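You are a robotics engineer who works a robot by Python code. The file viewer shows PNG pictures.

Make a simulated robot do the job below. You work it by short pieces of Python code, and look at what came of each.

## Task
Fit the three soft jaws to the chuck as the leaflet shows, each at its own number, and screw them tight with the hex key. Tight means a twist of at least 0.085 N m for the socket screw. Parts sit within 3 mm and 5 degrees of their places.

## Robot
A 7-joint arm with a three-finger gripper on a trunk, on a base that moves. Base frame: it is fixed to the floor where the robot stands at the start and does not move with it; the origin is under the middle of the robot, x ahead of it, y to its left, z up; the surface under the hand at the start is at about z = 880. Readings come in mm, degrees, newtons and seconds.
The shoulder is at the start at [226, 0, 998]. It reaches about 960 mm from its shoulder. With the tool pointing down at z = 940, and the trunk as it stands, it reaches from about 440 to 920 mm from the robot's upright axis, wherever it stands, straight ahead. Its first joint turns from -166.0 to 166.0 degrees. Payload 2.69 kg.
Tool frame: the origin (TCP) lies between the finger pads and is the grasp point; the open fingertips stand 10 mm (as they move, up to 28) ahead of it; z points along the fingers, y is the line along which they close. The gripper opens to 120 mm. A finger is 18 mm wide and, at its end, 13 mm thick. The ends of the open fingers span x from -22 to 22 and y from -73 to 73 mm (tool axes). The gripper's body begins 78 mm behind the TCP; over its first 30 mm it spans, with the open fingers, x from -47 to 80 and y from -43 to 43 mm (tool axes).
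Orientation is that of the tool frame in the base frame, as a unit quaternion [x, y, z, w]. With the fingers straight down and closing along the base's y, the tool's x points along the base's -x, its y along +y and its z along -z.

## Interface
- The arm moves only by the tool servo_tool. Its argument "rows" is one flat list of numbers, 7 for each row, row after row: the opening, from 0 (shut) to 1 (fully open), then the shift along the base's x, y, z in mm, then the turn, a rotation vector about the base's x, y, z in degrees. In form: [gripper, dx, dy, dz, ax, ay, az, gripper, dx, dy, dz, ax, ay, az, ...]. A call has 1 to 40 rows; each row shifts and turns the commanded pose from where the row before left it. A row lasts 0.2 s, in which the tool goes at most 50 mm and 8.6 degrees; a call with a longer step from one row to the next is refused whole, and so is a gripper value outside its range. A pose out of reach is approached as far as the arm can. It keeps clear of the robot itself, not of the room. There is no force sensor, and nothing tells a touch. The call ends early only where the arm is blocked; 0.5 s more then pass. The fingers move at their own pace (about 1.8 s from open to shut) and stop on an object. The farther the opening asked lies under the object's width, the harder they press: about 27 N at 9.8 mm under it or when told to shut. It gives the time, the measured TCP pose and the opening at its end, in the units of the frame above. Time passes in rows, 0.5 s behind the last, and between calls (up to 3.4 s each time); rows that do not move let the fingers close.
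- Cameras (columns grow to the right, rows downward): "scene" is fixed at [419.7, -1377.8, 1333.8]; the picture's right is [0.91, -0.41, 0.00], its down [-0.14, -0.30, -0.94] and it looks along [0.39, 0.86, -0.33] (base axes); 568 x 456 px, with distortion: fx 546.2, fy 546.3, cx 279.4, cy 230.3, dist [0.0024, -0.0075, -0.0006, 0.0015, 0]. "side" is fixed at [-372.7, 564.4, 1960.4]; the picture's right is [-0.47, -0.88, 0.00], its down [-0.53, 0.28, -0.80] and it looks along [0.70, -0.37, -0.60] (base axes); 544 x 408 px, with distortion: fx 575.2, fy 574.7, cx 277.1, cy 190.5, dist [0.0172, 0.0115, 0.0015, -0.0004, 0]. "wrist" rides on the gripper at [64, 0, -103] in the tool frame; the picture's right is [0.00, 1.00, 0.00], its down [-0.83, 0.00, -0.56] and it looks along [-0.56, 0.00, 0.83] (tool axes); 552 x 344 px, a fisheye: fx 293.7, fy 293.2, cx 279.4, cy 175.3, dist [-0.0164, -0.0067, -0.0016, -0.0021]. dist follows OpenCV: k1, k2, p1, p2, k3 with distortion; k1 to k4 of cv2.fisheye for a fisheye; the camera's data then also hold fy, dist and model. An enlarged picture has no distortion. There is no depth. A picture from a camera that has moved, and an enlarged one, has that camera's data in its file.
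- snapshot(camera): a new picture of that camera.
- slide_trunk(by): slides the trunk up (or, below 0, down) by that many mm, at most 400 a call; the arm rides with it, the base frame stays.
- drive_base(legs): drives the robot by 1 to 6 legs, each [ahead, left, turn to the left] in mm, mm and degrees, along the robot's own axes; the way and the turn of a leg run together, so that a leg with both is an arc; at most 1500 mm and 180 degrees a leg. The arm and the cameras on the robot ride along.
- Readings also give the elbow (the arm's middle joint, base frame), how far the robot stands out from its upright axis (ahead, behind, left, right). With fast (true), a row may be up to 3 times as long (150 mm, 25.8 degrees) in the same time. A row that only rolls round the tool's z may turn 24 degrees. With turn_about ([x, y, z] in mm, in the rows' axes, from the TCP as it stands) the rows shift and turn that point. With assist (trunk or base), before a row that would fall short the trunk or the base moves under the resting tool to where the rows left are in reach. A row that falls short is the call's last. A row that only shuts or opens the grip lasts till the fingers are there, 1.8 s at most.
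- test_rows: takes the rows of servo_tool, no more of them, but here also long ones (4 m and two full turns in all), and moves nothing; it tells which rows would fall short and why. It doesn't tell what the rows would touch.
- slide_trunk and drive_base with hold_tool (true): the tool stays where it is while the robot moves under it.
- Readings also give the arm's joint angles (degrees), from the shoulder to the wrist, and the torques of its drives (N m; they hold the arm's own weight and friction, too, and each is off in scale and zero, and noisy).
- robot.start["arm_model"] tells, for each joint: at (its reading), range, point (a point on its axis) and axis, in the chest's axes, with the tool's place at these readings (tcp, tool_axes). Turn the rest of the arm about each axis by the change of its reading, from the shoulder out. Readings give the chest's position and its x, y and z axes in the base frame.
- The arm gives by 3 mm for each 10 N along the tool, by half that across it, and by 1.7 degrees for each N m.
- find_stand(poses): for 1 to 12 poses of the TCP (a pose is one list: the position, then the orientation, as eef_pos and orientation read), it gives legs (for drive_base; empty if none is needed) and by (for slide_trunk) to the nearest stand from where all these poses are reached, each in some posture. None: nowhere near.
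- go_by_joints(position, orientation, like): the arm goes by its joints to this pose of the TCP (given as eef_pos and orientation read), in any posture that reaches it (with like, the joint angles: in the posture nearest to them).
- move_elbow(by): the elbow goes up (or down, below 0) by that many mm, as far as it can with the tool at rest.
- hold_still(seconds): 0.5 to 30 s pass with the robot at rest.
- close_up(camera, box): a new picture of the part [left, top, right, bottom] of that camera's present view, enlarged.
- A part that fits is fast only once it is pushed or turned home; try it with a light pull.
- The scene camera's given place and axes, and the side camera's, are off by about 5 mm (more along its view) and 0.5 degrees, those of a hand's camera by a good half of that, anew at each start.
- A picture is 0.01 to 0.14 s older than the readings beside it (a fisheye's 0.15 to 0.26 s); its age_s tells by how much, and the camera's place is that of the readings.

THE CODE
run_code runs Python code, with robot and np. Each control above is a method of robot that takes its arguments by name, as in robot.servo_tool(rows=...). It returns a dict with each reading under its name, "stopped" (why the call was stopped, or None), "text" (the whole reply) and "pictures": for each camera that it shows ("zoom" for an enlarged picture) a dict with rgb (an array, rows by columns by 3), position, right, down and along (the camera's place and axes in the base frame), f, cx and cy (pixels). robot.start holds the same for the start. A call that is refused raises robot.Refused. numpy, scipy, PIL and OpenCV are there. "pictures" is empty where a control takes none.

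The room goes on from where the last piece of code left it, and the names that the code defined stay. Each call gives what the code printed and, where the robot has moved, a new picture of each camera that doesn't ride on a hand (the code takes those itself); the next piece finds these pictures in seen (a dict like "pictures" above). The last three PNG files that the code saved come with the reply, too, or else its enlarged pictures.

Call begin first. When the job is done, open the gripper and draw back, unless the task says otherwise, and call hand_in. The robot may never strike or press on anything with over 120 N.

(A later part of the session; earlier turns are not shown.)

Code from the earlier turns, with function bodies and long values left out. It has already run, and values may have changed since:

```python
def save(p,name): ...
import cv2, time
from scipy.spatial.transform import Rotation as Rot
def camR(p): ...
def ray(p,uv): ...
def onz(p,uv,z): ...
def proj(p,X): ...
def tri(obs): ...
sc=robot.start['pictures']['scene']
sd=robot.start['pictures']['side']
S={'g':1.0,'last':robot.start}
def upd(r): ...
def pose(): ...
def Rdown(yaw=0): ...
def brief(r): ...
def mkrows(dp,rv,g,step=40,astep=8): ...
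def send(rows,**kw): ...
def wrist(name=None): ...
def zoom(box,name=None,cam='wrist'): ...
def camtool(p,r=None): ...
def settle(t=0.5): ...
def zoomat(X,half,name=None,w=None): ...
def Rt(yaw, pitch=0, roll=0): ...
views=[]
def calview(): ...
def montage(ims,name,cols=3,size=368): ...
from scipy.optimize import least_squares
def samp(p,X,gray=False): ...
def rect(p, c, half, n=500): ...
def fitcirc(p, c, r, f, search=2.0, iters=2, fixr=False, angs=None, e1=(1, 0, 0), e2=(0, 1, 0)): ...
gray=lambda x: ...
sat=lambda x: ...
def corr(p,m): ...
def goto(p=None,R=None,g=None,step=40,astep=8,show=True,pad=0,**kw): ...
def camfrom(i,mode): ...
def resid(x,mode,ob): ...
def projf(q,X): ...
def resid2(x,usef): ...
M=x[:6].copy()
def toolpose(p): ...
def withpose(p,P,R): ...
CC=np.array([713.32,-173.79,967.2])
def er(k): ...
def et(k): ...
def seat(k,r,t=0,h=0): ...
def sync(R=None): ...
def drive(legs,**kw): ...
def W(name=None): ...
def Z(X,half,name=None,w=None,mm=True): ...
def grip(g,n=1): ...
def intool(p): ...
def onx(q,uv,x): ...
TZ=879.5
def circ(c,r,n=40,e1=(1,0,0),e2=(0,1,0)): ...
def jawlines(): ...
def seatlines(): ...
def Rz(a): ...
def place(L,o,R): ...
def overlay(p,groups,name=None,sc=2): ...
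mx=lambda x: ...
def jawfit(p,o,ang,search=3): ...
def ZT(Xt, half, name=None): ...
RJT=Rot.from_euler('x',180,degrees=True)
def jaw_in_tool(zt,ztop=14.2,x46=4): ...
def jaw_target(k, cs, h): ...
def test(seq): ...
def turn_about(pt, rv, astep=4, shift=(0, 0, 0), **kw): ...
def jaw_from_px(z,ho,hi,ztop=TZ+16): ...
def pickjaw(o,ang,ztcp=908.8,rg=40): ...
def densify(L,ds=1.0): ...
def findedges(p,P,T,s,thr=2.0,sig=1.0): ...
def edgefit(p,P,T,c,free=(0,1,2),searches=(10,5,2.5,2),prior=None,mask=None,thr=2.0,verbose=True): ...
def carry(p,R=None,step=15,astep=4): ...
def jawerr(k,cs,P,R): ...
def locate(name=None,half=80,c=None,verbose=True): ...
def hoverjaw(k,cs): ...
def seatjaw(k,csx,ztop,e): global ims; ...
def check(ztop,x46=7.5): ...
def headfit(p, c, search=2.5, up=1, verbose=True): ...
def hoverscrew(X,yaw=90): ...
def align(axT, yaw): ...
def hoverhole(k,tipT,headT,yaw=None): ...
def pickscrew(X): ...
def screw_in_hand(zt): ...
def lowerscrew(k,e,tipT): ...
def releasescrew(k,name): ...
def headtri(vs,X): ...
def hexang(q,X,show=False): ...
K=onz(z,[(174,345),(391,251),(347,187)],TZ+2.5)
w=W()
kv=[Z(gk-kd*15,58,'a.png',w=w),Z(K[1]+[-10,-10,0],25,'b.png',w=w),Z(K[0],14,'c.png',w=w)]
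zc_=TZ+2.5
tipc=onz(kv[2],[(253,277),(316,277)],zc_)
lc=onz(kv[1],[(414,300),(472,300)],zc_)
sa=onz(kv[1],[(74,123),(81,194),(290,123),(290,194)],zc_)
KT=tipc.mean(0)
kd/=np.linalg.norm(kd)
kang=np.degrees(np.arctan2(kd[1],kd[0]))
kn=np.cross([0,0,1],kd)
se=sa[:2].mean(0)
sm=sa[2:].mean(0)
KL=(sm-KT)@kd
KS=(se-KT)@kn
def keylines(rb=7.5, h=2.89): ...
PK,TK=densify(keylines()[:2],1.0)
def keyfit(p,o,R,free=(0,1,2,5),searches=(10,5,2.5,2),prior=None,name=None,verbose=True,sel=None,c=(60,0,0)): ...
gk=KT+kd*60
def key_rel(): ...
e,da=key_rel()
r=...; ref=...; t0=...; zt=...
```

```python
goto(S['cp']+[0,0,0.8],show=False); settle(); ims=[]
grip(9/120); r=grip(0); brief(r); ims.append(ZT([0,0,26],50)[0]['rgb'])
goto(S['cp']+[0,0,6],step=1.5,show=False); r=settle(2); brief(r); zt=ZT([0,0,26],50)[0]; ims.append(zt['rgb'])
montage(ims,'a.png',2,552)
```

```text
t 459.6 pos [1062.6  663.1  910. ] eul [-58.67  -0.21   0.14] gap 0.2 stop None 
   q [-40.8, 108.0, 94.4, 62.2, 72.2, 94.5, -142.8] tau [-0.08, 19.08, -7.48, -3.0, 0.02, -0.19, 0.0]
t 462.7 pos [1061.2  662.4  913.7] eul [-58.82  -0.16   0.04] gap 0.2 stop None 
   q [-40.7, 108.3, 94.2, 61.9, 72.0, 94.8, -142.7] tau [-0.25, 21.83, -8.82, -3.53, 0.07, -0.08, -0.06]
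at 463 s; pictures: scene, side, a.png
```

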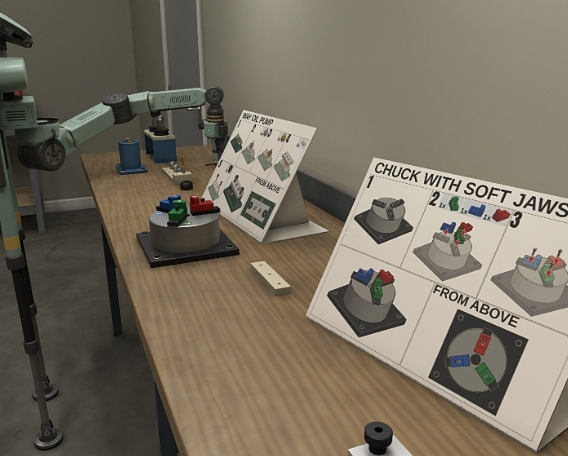

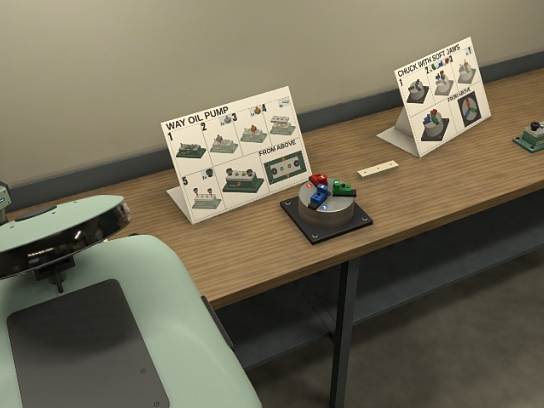

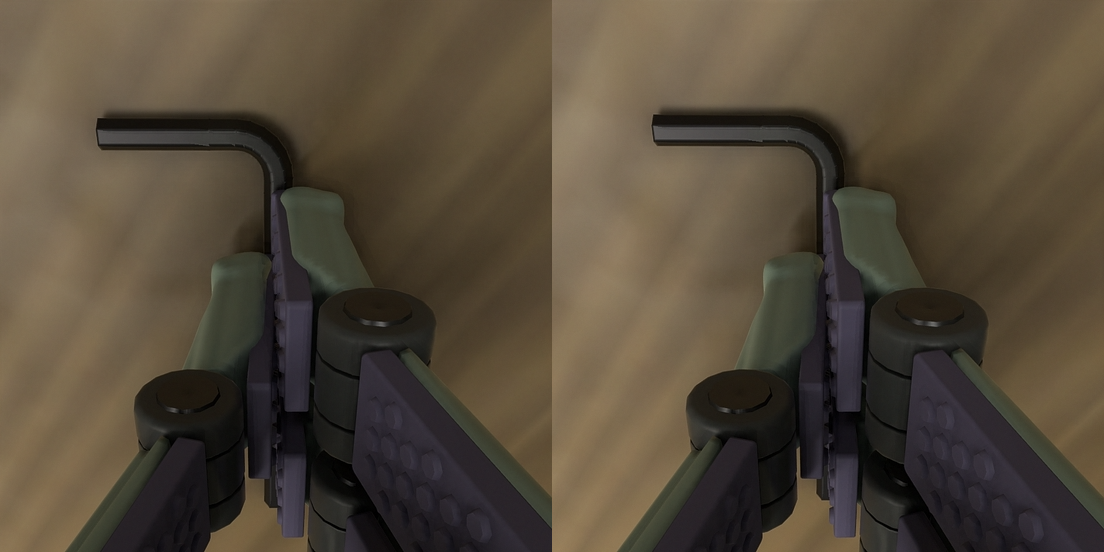

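```python
grip(18/120); print(key_rel())
e,da=key_rel()
goto(S['cp']+Rdown(kang-180).apply([e[0],e[1],0])*[1,1,0]+[0,0,909.5-S['cp'][2]],step=2,show=False); settle(); print(key_rel())
grip(10/120); goto(S['cp']+[0,0,-5],step=1,show=False); r=settle(); brief(r); ims=[ZT([5,0,26],25)[0]['rgb']]
r=grip(0); brief(r); ims.append(ZT([5,0,26],25)[0]['rgb'])
montage(ims,'a.png',2,552)
```

```text
(array([-0.2 ,  0.48, 31.21]), np.float64(-0.3764791779845865))
(array([ 0.5 , -0.26, 27.52]), np.float64(-0.5119687600471041))
t 468.1 pos [1063.5  663.7  907.5] eul [-58.82  -0.16   0.04] gap 9.4 stop None 
   q [-40.7, 107.7, 94.6, 61.9, 72.4, 94.3, -142.7] tau [-0.14, 18.86, -7.06, -3.05, -0.03, -0.01, -0.05]
t 469.4 pos [1063.4  662.8  907. ] eul [-58.82  -0.16   0.04] gap 6.4 stop None 
   q [-40.8, 107.7, 94.5, 62.2, 72.3, 94.2, -142.8] tau [-0.39, 19.49, -7.31, -3.21, 0.13, -0.18, -0.04]
at 469 s; pictures: scene, side, a.png
```

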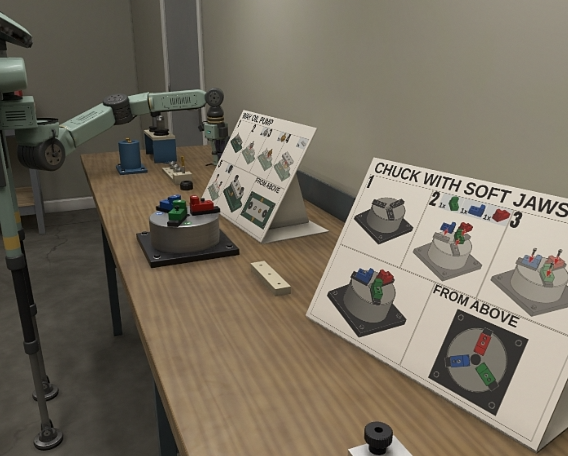

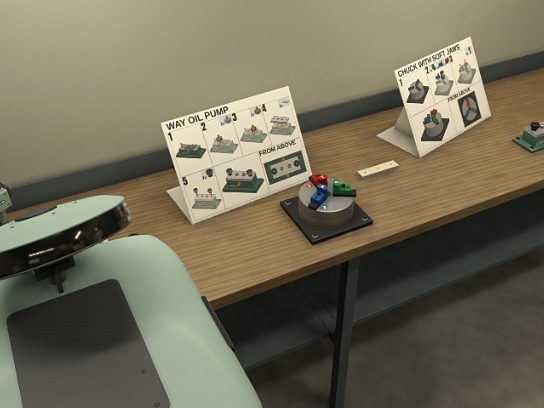

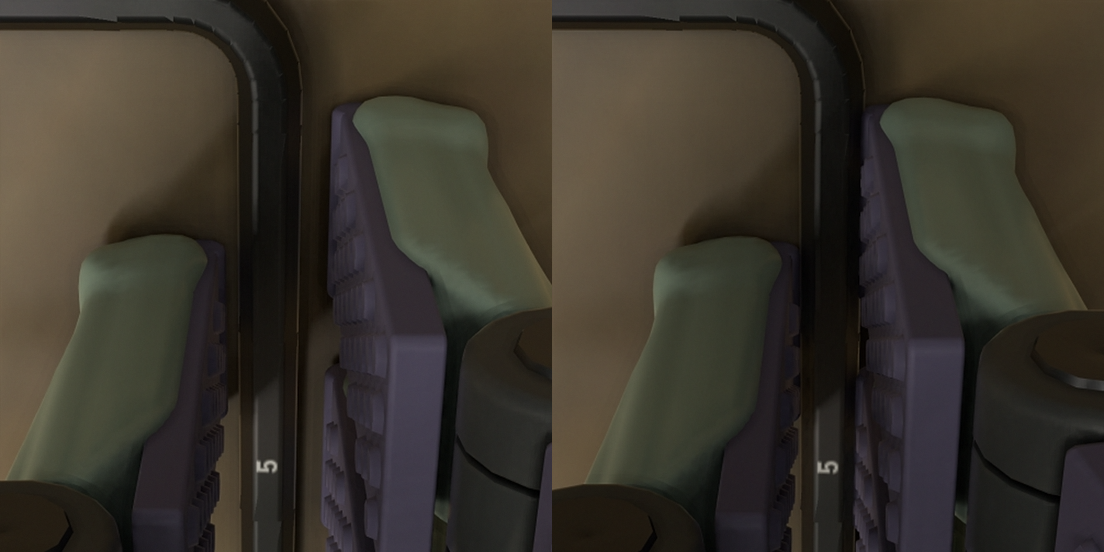

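```python
ims=[]
for dz in (2.5,2,4):
    goto(S['cp']+[0,0,dz],step=0.7,show=False); r=settle(1); print(r['eef_pos'],r['finger_gap'],r['joint torques'][1]); ims.append(ZT([0,0,26],50)[0]['rgb'])
montage(ims,'a.png',3,500)
```

```text
[1063.8, 663.2, 907.0] 6.4 22.2
[1063.1, 662.8, 908.3] 6.4 22.1
[1063.4, 663.1, 913.5] 6.4 22.29
at 476 s; pictures: scene, side, a.png
```

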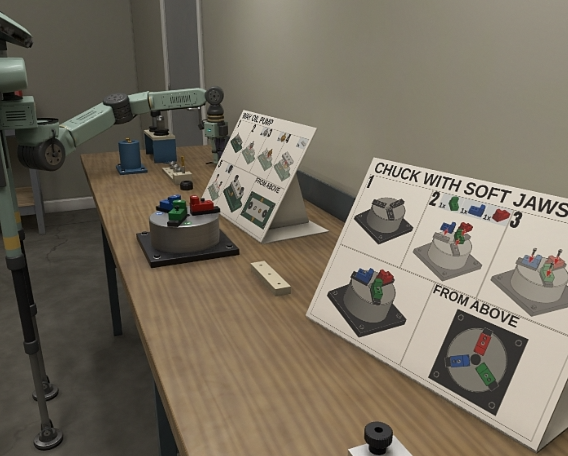

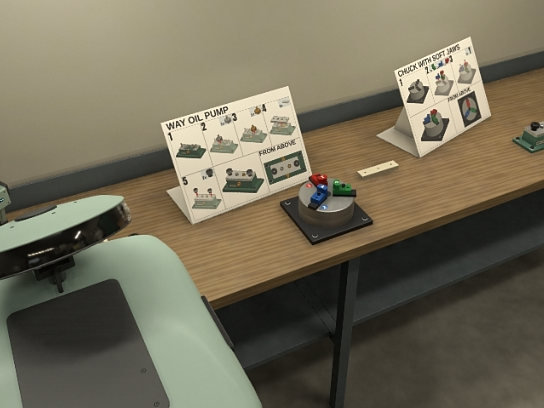

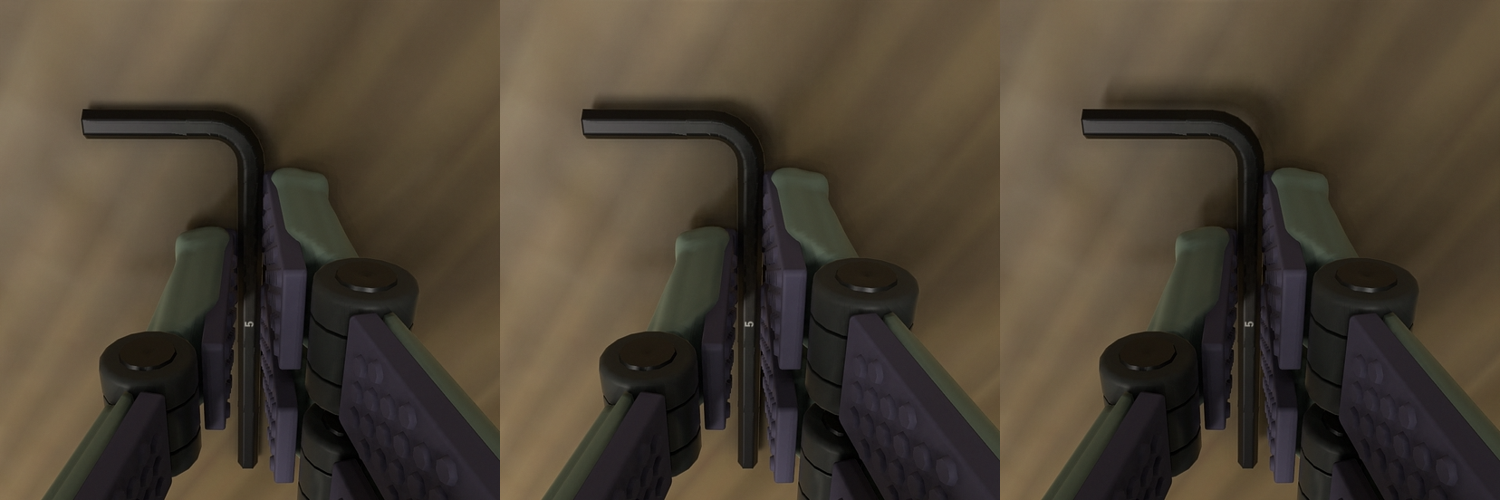

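```python
RKT=RJT  # key x = tool x, key y = -tool y, key z = -tool z
def keyhand(o,R,name=None,free=(0,1,5),cen=(0,0,26),half=52,prior=None):
    zt=ZT(list(cen),half)[0]
    o2,R2=keyfit(zt,o,R,free=free,name=name,prior=prior)
    print('  key tip',o2,'bend',o2+R2.apply([KL,0,0]),'short end',o2+R2.apply([KL,KS,0]),'gap',S['last']['finger_gap']); return o2,R2
ko,kR=keyhand(np.array([-60,0,25.0]),RKT,'b.png')
carry(S['cp']+[0,0,15],step=4); carry([1000,620,965],Rdown(280),step=10,astep=3); print(S['last']['finger_gap'])
if S['last']['finger_gap']>4:
    carry([900,580,965],Rdown(240),step=10,astep=3); print(S['last']['finger_gap'],S['last']['elbow'])
keyhand(ko,kR); W('a.png');
```

```text
edgefit [ 0.16 -0.24  0.    0.    0.    0.38] inliers 170 of 229 rms 0.39
  key tip [-59.84  -0.64  25.  ] bend [31.88 -0.03 25.  ] short end [ 32.09 -33.13  25.  ] gap 6.4
6.4
6.4 [644.1, 824.0, 1134.3]
  edgefit [ 0.04  0.03  0.    0.    0.   -0.18] inliers 172 of 235 rms 0.37
  key tip [-59.8   -0.42  25.  ] bend [31.92 -0.11 25.  ] short end [ 32.03 -33.21  25.  ] gap 6.4
at 482 s; pictures: scene, side, b.png, a.png
```

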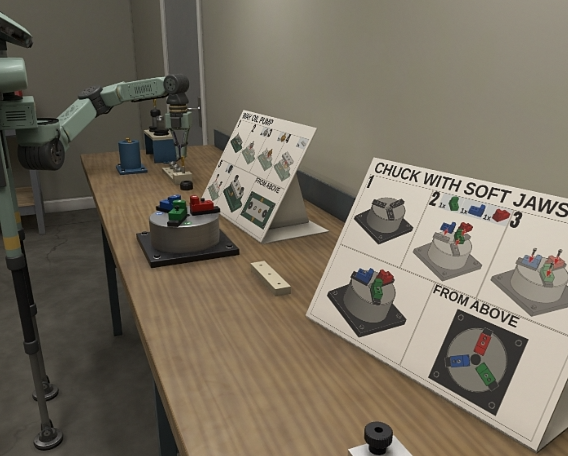

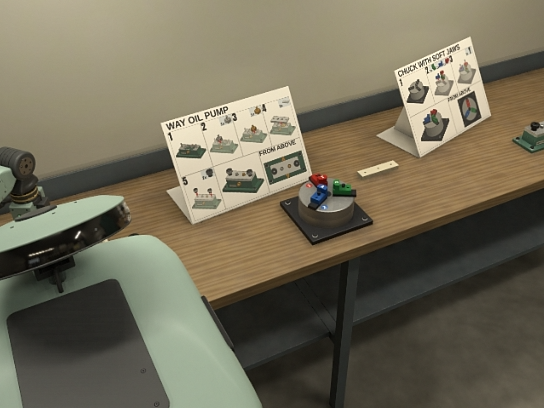

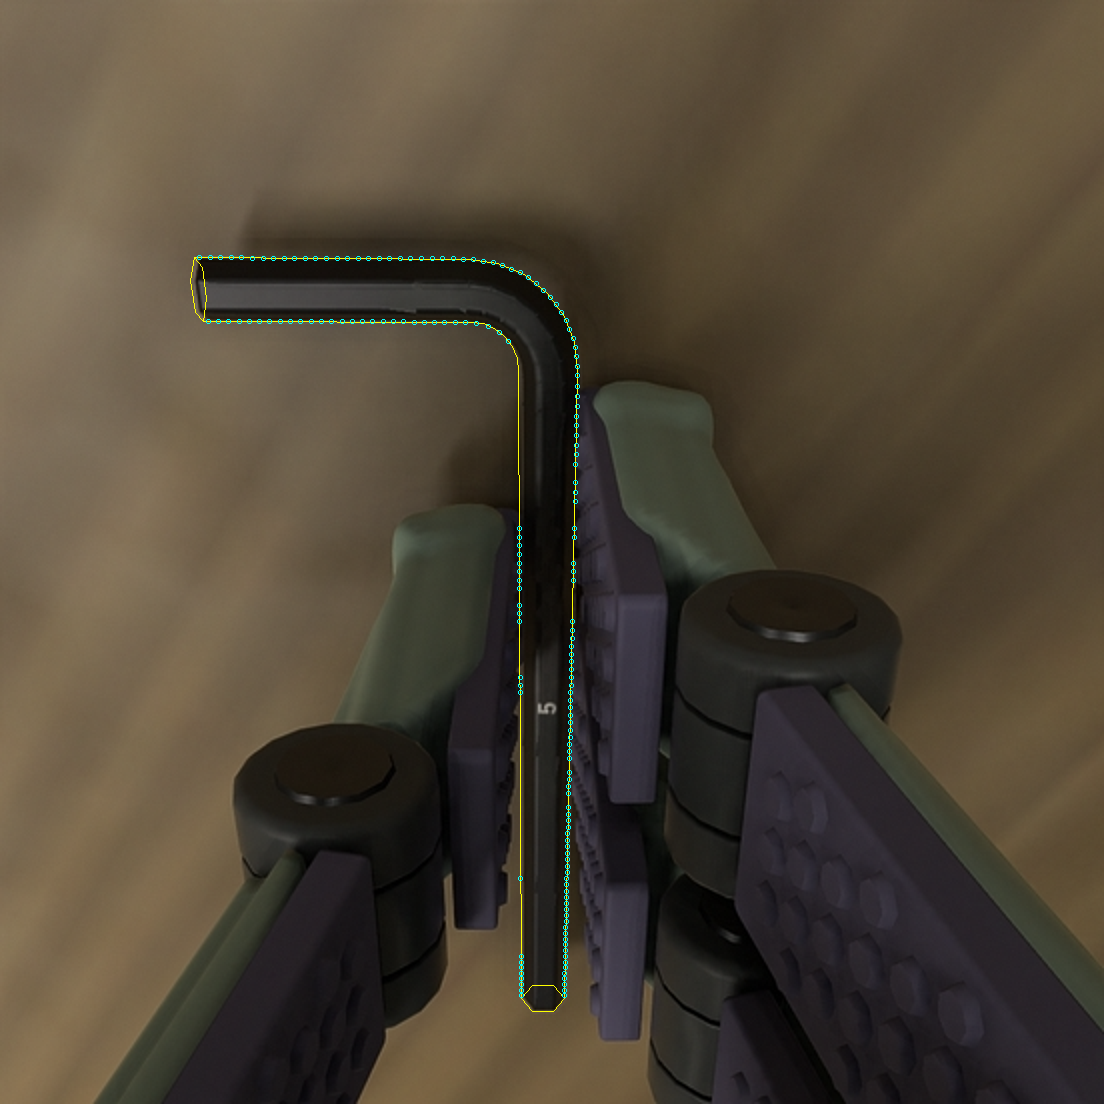

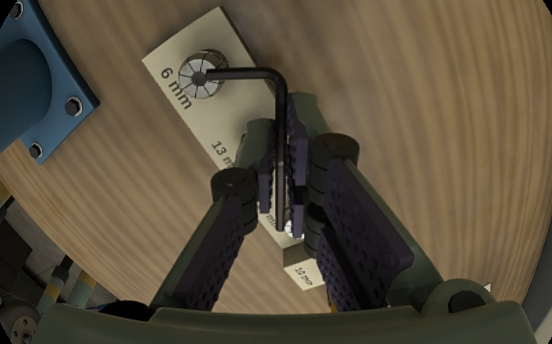

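```python
drive([[-190,0,0]]); print(S['last']['finger_gap'])
carry([720,540,930],Rdown(200),step=8,astep=3); carry(None,Rdown(180),astep=3)
def Rh(psi): # tool z horizontal toward psi, tool x up
    zz=Rz(psi).apply([1,0,0]); xx=np.array([0,0,1.]); return Rot.from_matrix(np.c_[xx,np.cross(zz,xx),zz])
OH={1:seat(1,59.3,-0.1,16),2:seat(2,58.6,0.12,16),3:seat(3,58.86,0.32,16)}
for psi in (-45,-20,0,20):
    R=Rh(psi); p=OH[3]-R.apply(ko)
    print(psi,p,robot.find_stand(poses=[[*(p+[0,0,dz]),*R.as_quat()] for dz in (30,-9)])['text'])
print(S['last']['robot x, y, heading'],S['last']['finger_gap'],S['last']['joint angles'])
```

```text
base [23.4, 569.1, -0.3] tcp [709.48 579.56 965.26] chest [144.0, 566.9, 996.2]
6.4
-45 [ 664.58 -206.84 1043.04] legs: [[75.0, -75.0, 0.0]]
by: 0.0
-20 [ 659.   -216.11 1043.04] legs: [[75.0, -150.0, 0.0]]
by: 0.0
0 [ 657.71 -224.7  1043.04] legs: [[75.0, -225.0, 0.0]]
by: 0.0
20 [ 659.43 -233.21 1043.04] legs: [[0.0, -375.0, 0.0]]
by: 0.0
[23.4, 569.1, -0.3] 6.4 [-50.0, 103.5, 75.9, 101.9, 73.5, 100.7, -55.2]
at 490 s; pictures: scene, side
```

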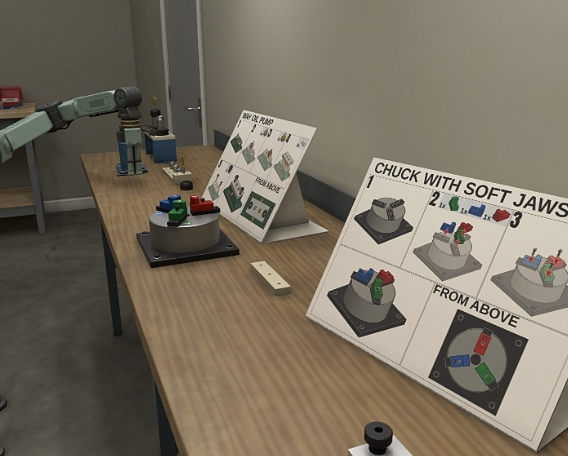

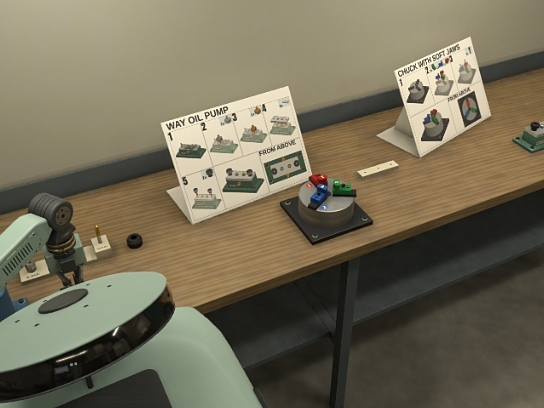

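```python
drive([[0,-490,0]]); print(S['last']['finger_gap'])
drive([[-100,-130,0]],hold_tool=True); print(S['last']['finger_gap'],S['last']['joint angles'])
keyhand(ko,kR)
R=Rh(0); p=OH[3]-R.apply(ko)
test([([720,50,990],Rdown(180)),([720,50,1000],Rt(180,45)),([720,50,1000],R),([700,30,1090],R),(p+[0,0,45],R),(p+[0,0,-9],R),(p+[-40,0,-9],R)]); print(Rt(180,45).as_matrix())
```

```text
base [14.5, 82.7, -0.1] tcp [720.78  51.14 929.97] chest [142.7, 79.5, 997.2]
6.4
base [-85.4, -50.0, -0.0] tcp [720.26  51.59 929.6 ] chest [40.7, -50.7, 996.8]
6.4 [-49.1, 102.7, 80.1, 75.5, 79.9, 102.6, -28.7]
  edgefit [ 0.05  0.1   0.    0.    0.   -0.09] inliers 170 of 238 rms 0.37
  key tip [-59.8   -0.44  25.  ] bend [31.93  0.01 25.  ] short end [ 32.09 -33.09  25.  ] gap 6.4
every row is in reach
[[ 0.71 -0.    0.71]
 [-0.   -1.   -0.  ]
 [ 0.71  0.   -0.71]]
at 499 s; pictures: scene, side, 882_zoom.png
```

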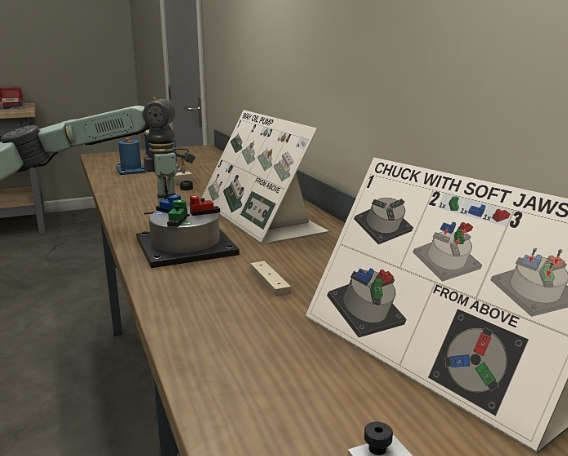

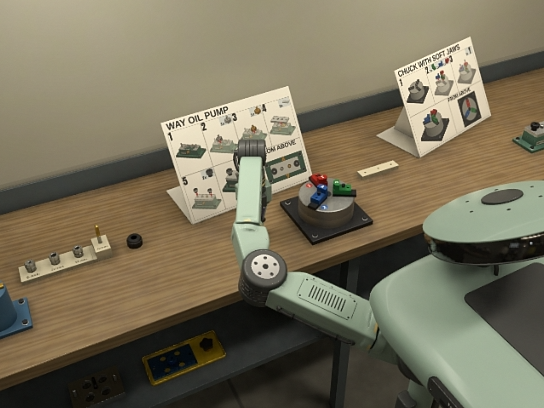

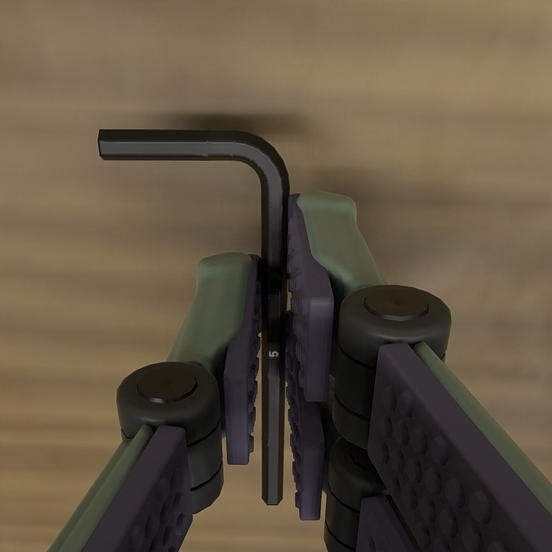

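```python
carry([730,50,970],Rdown(180),step=8); carry([740,50,990],Rt(180,45),astep=3); r=settle(); brief(r); print(r['elbow'])
carry([740,50,1000],Rh(0),astep=3); r=settle(); brief(r); print(r['elbow'])
ko2,kR2=keyhand(ko,kR,'a.png')
P,R=toolpose(wrist()); u=proj(sc,P+R.apply([-14,0,25])); zs=zoom([u[0]-30,u[1]-26,u[0]+35,u[1]+30],'b.png',cam='scene')
```

```text
t 505.1 pos [738.9  50.1 988.6] eul [-179.96  -45.03    0.39] gap 6.4 stop None 
   q [-69.2, 99.0, 72.2, 110.0, 106.8, 70.9, -45.8] tau [-0.62, 16.32, -10.95, -3.23, 0.79, -0.97, -0.07]
[299.0, 266.5, 1062.7]
t 509.5 pos [738.8  50.6 998.4] eul [123.49 -89.71 -56.11] gap 0.0 stop None 
   q [-62.3, 39.7, 53.5, 128.3, 163.4, 57.3, -22.4] tau [-0.37, 13.65, -6.2, 4.55, 0.63, -1.69, -0.06]
[279.6, 155.0, 732.6]
  edgefit [-0.47 -0.16  0.    0.    0.    2.22] inliers 60 of 120 rms 0.42
  key tip [-60.25  -3.12  25.  ] bend [31.38  1.04 25.  ] short end [ 32.88 -32.03  25.  ] gap 0.0
at 510 s; pictures: scene, side, a.png, b.png
```

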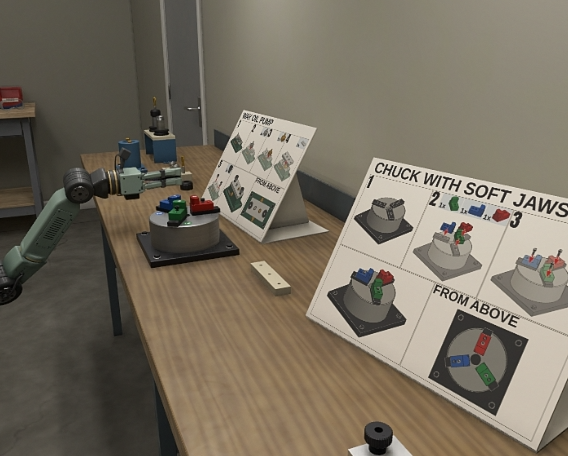

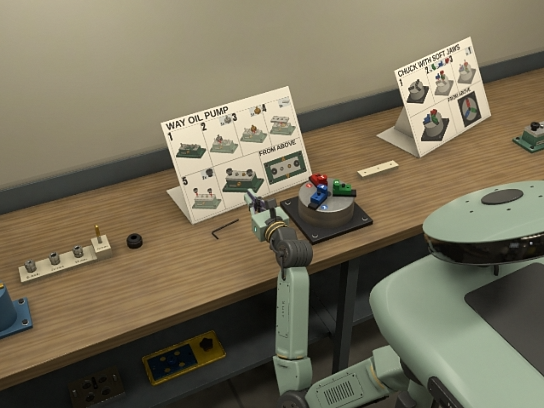

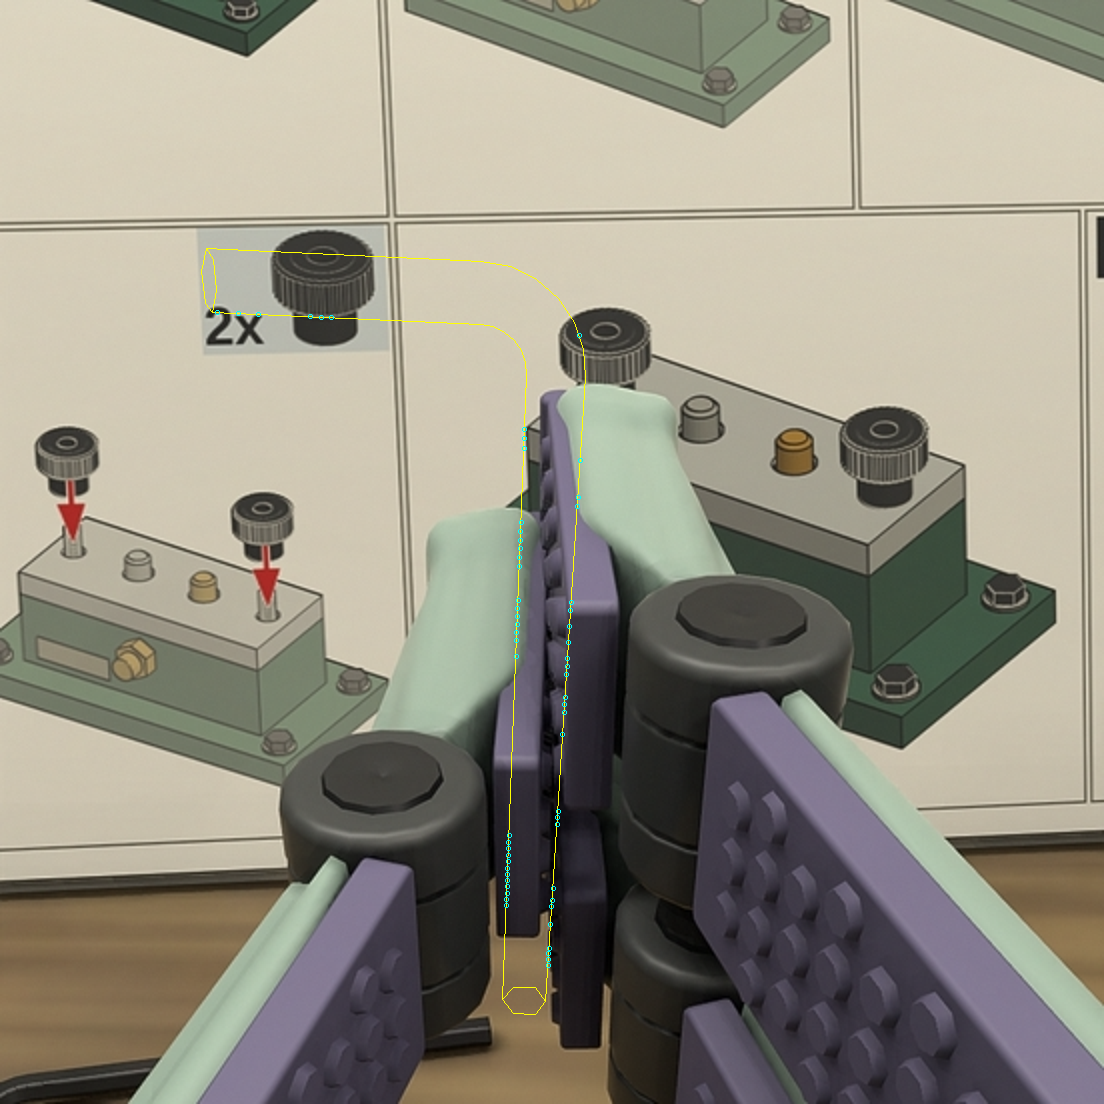

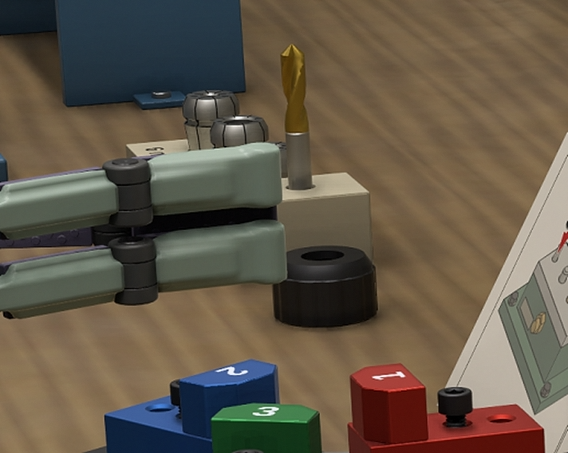

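```python
zoom([200,205,255,250],'b.png',cam='side')
goto([720,50,1030],g=40/120,step=15,show=False)
r=upd(robot.move_elbow(by=350)); print(r['text']); sync()
```

```text
clock: 511.7
eef_pos: [720.3, 50.8, 1029.4]
orientation: [0.707, -0.002, 0.708, -0.002]
finger_gap: 40.1
joint angles: [-75.9, 62.5, 69.8, 131.7, 164.1, 55.8, -49.3]
joint torques: [-0.86, 13.4, -9.14, 1.17, 1.05, -1.29, -0.03]
elbow: [252.7, 254.7, 841.8]
out of reach, approached as far as the arm can: row 1
trunk travel left (down, up): [-574.0, 40.0]
robot x, y, heading: [-85.4, -50.0, -0.0]
stands out: [832.0, 306.0, 387.0, 306.0]
chest position: [40.7, -50.6, 996.6]
chest axes: [[1.0, -0.0029, 0.0001], [0.0029, 1.0, 0.0], [-0.0001, 0.0, 1.0]]
at 512 s; pictures: scene, side, b.png
```

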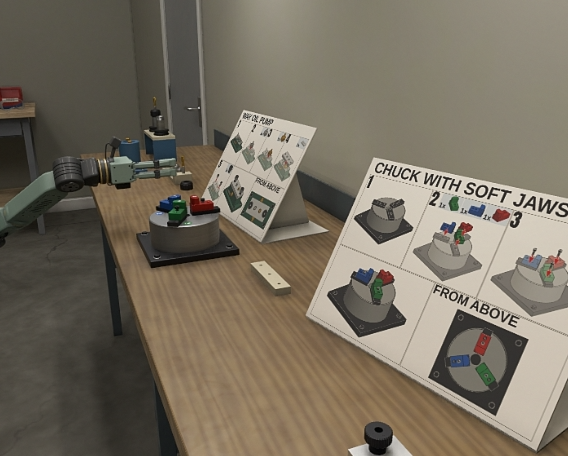

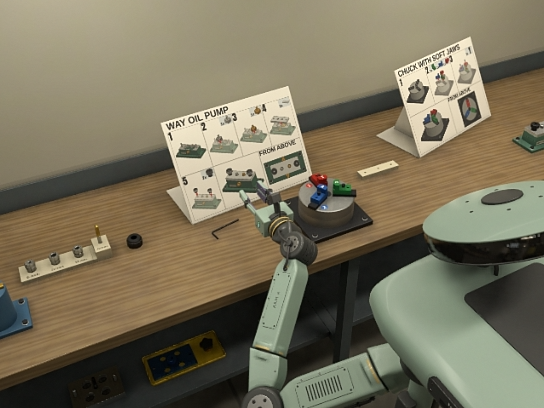

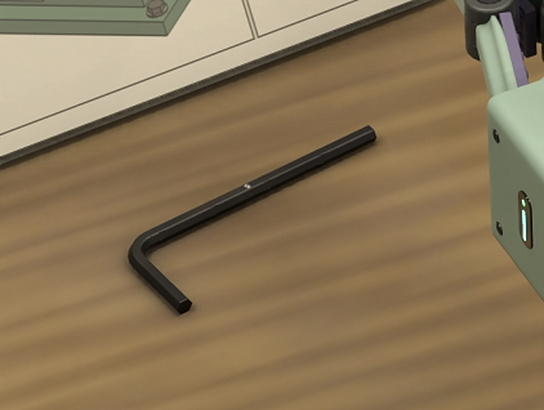

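```python
AM=robot.start['arm_model']; q0=np.array(AM['at']); JR=np.array(AM['range']); AP=np.array(AM['point']); AA=np.array(AM['axis']); AA/=np.linalg.norm(AA,axis=1)[:,None]
def fk(q):
    R=np.eye(3); t=np.zeros(3); pts=[]
    for i in range(7):
        pts.append(R@AP[i]+t)
        Ri=Rot.from_rotvec(AA[i]*np.radians(q[i]-q0[i])).as_matrix()
        t=t+R@(AP[i]-Ri@AP[i]); R=R@Ri
    return R@np.array(AM['tcp'])+t, R@np.array(AM['tool_axes']).T, np.array(pts)
r=S['last']; p_,R_,pts=fk(r['joint angles']); print(p_+r['chest position'],r['eef_pos'],pts[3]+r['chest position'],r['elbow'])
def ik(p,R,chest,qi,ez=None):
    def f(q):
        a,b,pts=fk(q); e=[*(a+chest-p)/3,*Rot.from_matrix(b@R.as_matrix().T).as_rotvec(degrees=True)]
        if ez is not None: e.append((pts[3][2]+chest[2]-ez)/10)
        return np.r_[e,(q-qi)*1e-3]
    o=least_squares(f,qi); return o.x,np.abs(o.fun[:6]).max(),fk(o.x)[2]+chest
for bx,by in ((0,0),(0,150),(-80,-50),(50,-200)):
  for psi in (-90,-70,-45,-20):
    R=Rh(psi); p=OH[3]-R.apply(ko)
    q,e,pts=ik(p,R,np.array([bx+126,by,997]),np.array([-60,100,70,110,130,60,-30.]),1080)
    print((bx,by),psi,np.round(q),round(e,2),pts[3].round(),pts[5].round())
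```

```text
[ 718.65   52.26 1029.16] [720.4, 50.9, 1029.5] [252.03 256.34 841.19] [252.7, 254.7, 841.8]
(0, 0) -90 [-61. 104.  92. 112. 160. -40. -79.] 0.0 [ 426.  289. 1080.] [ 682.   36. 1043.]
(0, 0) -70 [-69. 103.  88. 130. 133. -12. -54.] 0.0 [ 385.  314. 1080.] [ 593.   20. 1043.]
(0, 0) -45 [ -66.  103.   84.  146.  178.   35. -102.] 0.0 [ 400.  306. 1080.] [ 498.  -40. 1043.]
(0, 0) -20 [-44. 103.  82. 150. 168.  86. -97.] 0.0 [ 502.  218. 1080.] [ 438. -136. 1043.]
(0, 150) -90 [-41. 104.  93. 110. 152. -24. -72.] 0.0 [ 513.  354. 1080.] [ 682.   36. 1043.]
(0, 150) -70 [ -44.  103.   89.  126.  201.   13. -123.] 0.0 [ 502.  369. 1080.] [ 593.   20. 1043.]
(0, 150) -45 [-34. 103.  87. 136. 173.  57. -98.] 0.0 [ 536.  317. 1080.] [ 498.  -40. 1043.]
(0, 150) -20 [-13. 103.  88. 132. 168.  98. -97.] 0.0 [ 575.  197. 1080.] [ 438. -136. 1043.]
(-80, -50) -90 [-56. 104.  97.  93. 161. -54. -81.] 0.0 [ 372.  220. 1080.] [ 682.   36. 1043.]
(-80, -50) -70 [-66. 104.  92. 113. 153. -25. -73.] 0.0 [ 321.  256. 1080.] [ 593.   20. 1043.]
(-80, -50) -45 [ -69.  103.   88.  132.  189.   19. -111.] 0.0 [ 306.  264. 1080.] [ 498.  -40. 1043.]
(-80, -50) -20 [-55. 103.  85. 141. 171.  65. -98.] 0.0 [ 374.  218. 1080.] [ 438. -136. 1043.]
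(50, -200) -90 [-85. 104.  93. 110. 165. -67. -82.] 0.0 [ 339.  146. 1080.] [ 682.   36. 1043.]
(50, -200) -70 [-99. 103.  89. 126. 161. -44. -80.] 0.0 [ 258.  152. 1080.] [ 593.   20. 1043.]
(50, -200) -45 [-110.  103.   84.  146.  131.  -12.  -52.] 0.0 [ 187.  141. 1080.] [ 498.  -40. 1043.]
(50, -200) -20 [-106.  102.   77.  162.  173.   38. -102.] 0.0 [ 215.  147. 1080.] [ 438. -136. 1043.]
at 512 s; pictures: none, as the robot has not moved
```

```python
for pit in (75,60,45,25):
    goto([730,60,1020],Rt(180,pit),astep=5,show=False)
    el=S['last']['elbow']
    if el[2]<1060:
        r=upd(robot.move_elbow(by=float(1090-el[2]))); sync()
    print(pit,S['last']['elbow'],S['last']['joint angles'])
goto([740,70,1000],Rdown(180),astep=5,show=False); goto([770,80,970],Rdown(265)); settle(); print(S['last']['elbow'])
w=W(); z=Z([795,105,882],70,'a.png')
```

```text
75 [222.9, 292.1, 1086.3] [-82.4, 103.6, 82.6, 126.6, 146.1, 46.1, -78.4]
60 [231.1, 268.5, 1141.6] [-80.5, 112.5, 80.2, 119.4, 116.4, 46.9, -62.4]
45 [271.7, 265.4, 1118.5] [-73.2, 108.5, 73.7, 108.7, 97.3, 64.9, -44.2]
25 [328.5, 226.7, 1128.4] [-61.9, 109.7, 73.6, 91.0, 83.5, 84.5, -33.5]
t 524.1 pos [770.2  80.  969.8] eul [-95.27   0.01  -0.16] gap 40.1 stop None 
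   q [-40.2, 111.0, 91.6, 53.4, 71.9, 101.2, -99.7] tau [-0.49, 23.1, -8.13, -3.24, 0.11, -0.21, 0.04]
[420.5, 136.1, 1124.0]
at 525 s; pictures: scene, side, a.png
```

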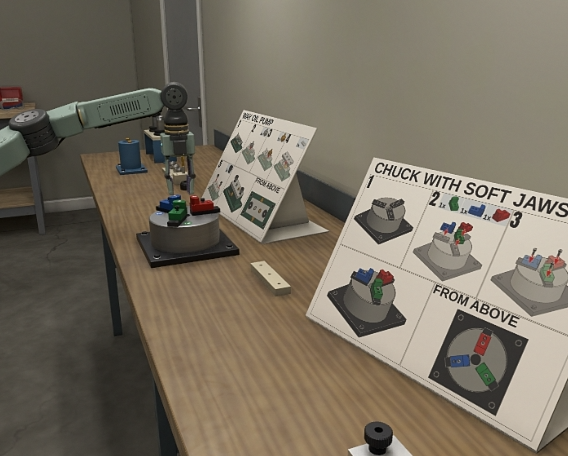

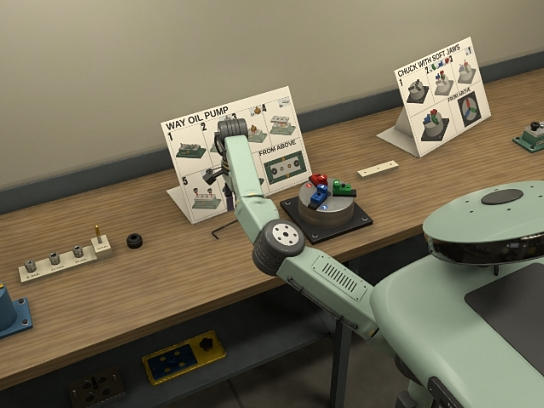

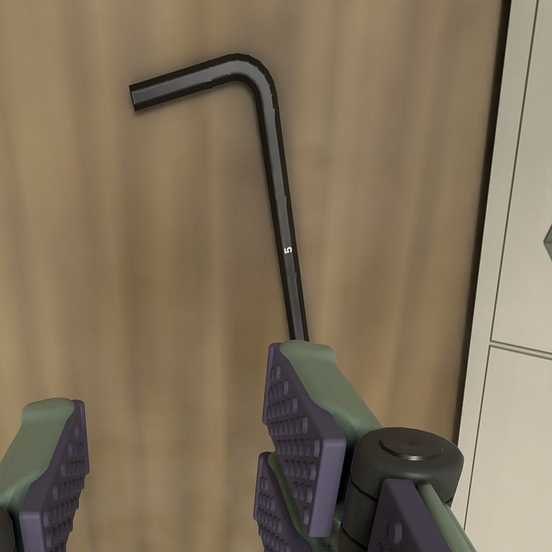

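```python
a_,b_,c_=onz(z,[(266,63),(299,338),(133,98)],TZ+2.5); d=a_-b_; kang=np.degrees(np.arctan2(d[1],d[0])); KT=a_-Rz(kang).apply([KL,0,0])
KT,Rk=keyfit(z,KT,Rz(kang),free=(0,1,5)); kang=Rk.as_euler('zyx',degrees=True)[0]; print(KT,kang)
wa=corr(views[0][1],M); 
print('plate corner',tri([(wa,(388,15)),(sd,(312,240))]), onz(wa,[(186,8),(388,15),(198,179),(363,182)],893.5))
montage([rect(corr(views[i][1],M),[713,-174,893.5],130,500) for i in (0,2,6)],'a.png',3,500)
goto([KT[0]-10,-20,1000],Rdown(270),g=80/120,show=False); settle(); w=W('b.png'); zp=Z([760,-75,893],70,'c.png')
```

```text
edgefit [-0.94  1.13  0.    0.    0.    1.04] inliers 179 of 216 rms 0.23
[812.4   61.51 882.  ] 99.21642472946641
plate corner (array([621.03, -75.93, 894.13]), [2.51, 2.51]) [[ 614.84 -273.1   893.5 ]
 [ 619.27  -77.61  893.5 ]
 [ 812.68 -281.64  893.5 ]
 [ 816.95  -80.42  893.5 ]]
at 526 s; pictures: scene, side, a.png, b.png, c.png
```

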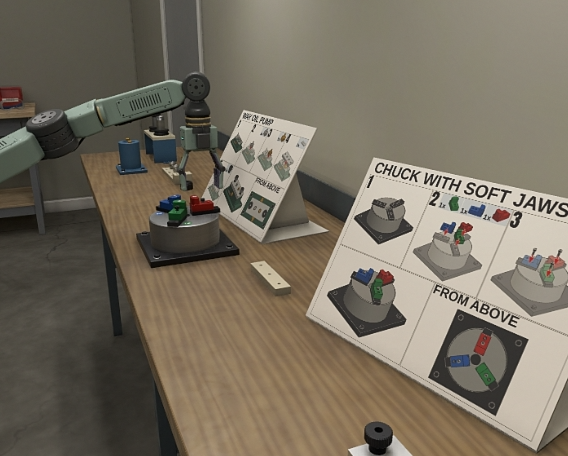

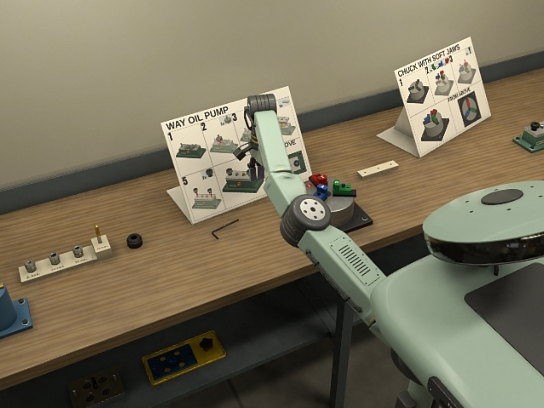

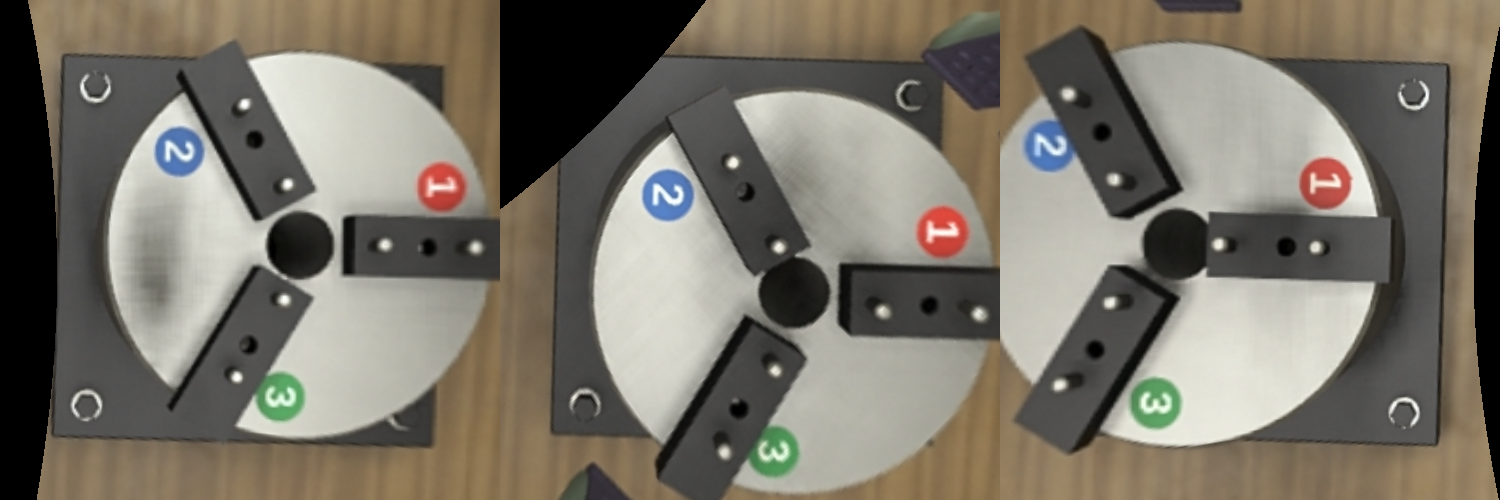

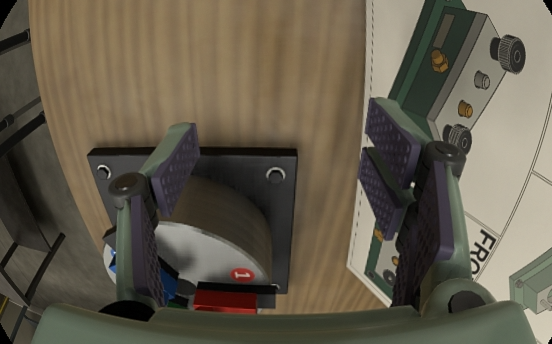

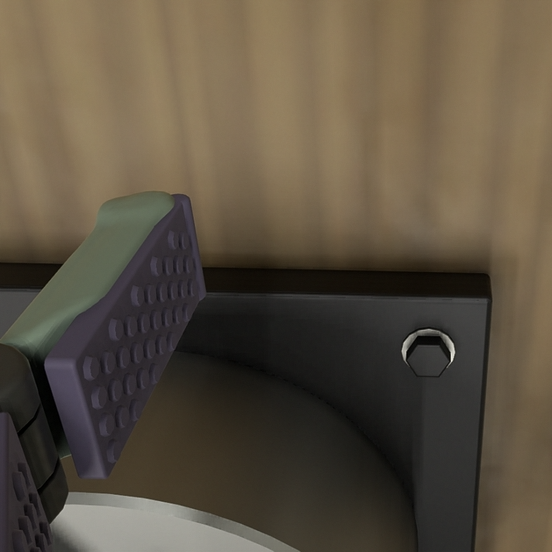

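```python
b_=onz(zp,[(488,274),(230,268)],TZ); print(b_,(b_-CC)@et(1))
for zz in (890.5,891.5,892.5,893.5): t_=onz(zp,[(490,298),(230,294)],zz); print(zz,(t_-CC)@et(1),(t_-CC)@er(1))
goto([780,60,1000],Rdown(kang-180),g=18/120,show=False)
drive([[90,0,0]],hold_tool=True)
def pickkey_flat():
    global gk,kd
    kd=Rz(kang).apply([1,0,0]); gk=KT+kd*60
    goto([gk[0],gk[1],960],Rdown(kang-180),g=18/120,step=20,show=False)
    goto([gk[0],gk[1],920],step=10,show=False); settle()
    e,da=key_rel(); print(e,da)
    goto(S['cp']+Rdown(kang-180).apply([e[0],e[1],0])+[0,0,-9],step=3,show=False); r=settle(); e,da=key_rel(); print(e,da,r['joint torques'])
    grip(10/120); goto(S['cp']+Rdown(kang-180).apply([0,e[1],0])+[0,0,-2.5],step=1,show=False); t0=settle()['joint torques'][1]
    goto(S['cp']+[0,0,-4],step=1,show=False); r=settle(); brief(r); print('torque drop',t0-r['joint torques'][1])
    r=grip(0); brief(r)
    goto(S['cp']+[0,0,9],step=0.8,show=False); r=settle(1); brief(r)
pickkey_flat(); ko,kR=keyhand(np.array([-60,0,25.0]),RKT,'a.png')
```

```text
[[814.68 -78.06 879.5 ]
 [738.13 -75.79 879.5 ]] [98.6  98.68]
890.5 [96.77 96.2 ] [98.7  23.94]
891.5 [97.36 96.79] [98.61 24.21]
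892.5 [97.94 97.38] [98.52 24.48]
893.5 [98.52 97.96] [98.43 24.75]
base [3.4, -49.2, -0.2] tcp [ 779.24   60.95 1000.19] chest [131.4, -51.5, 997.3]
[ 0.54 -0.18 37.3 ] 0.26791186611460793
[ 0.79 -0.33 28.8 ] 0.14218650378467207 [-0.2, 20.09, -9.72, -3.9, 0.02, -0.08, -0.04]
t 538.9 pos [802.  120.  906.3] eul [-81.24  -0.16   0.01] gap 10.2 stop None 
   q [-55.8, 108.8, 91.8, 75.2, 71.4, 93.0, -118.7] tau [0.22, 17.71, -7.71, -3.12, -0.07, -0.04, -0.01]
torque drop 2.6099999999999994
t 544.6 pos [801.7 119.9 905.9] eul [-81.08  -0.16   0.01] gap 6.5 stop None 
   q [-55.9, 108.8, 91.8, 75.5, 71.4, 92.8, -118.8] tau [-0.22, 17.88, -7.96, -3.36, 0.06, -0.18, -0.05]
t 548.2 pos [801.1 120.  912.4] eul [-81.24  -0.16   0.01] gap 6.5 stop None 
   q [-55.8, 109.3, 91.5, 75.0, 71.0, 93.4, -118.5] tau [-0.16, 19.91, -9.63, -3.76, 0.07, -0.11, -0.02]
  edgefit [0.65 0.07 0.   0.   0.   0.51] inliers 157 of 240 rms 0.32
  key tip [-59.35  -0.46  25.  ] bend [32.37  0.35 25.  ] short end [ 32.67 -32.75  25.  ] gap 6.5
at 548 s; pictures: scene, side, a.png
```

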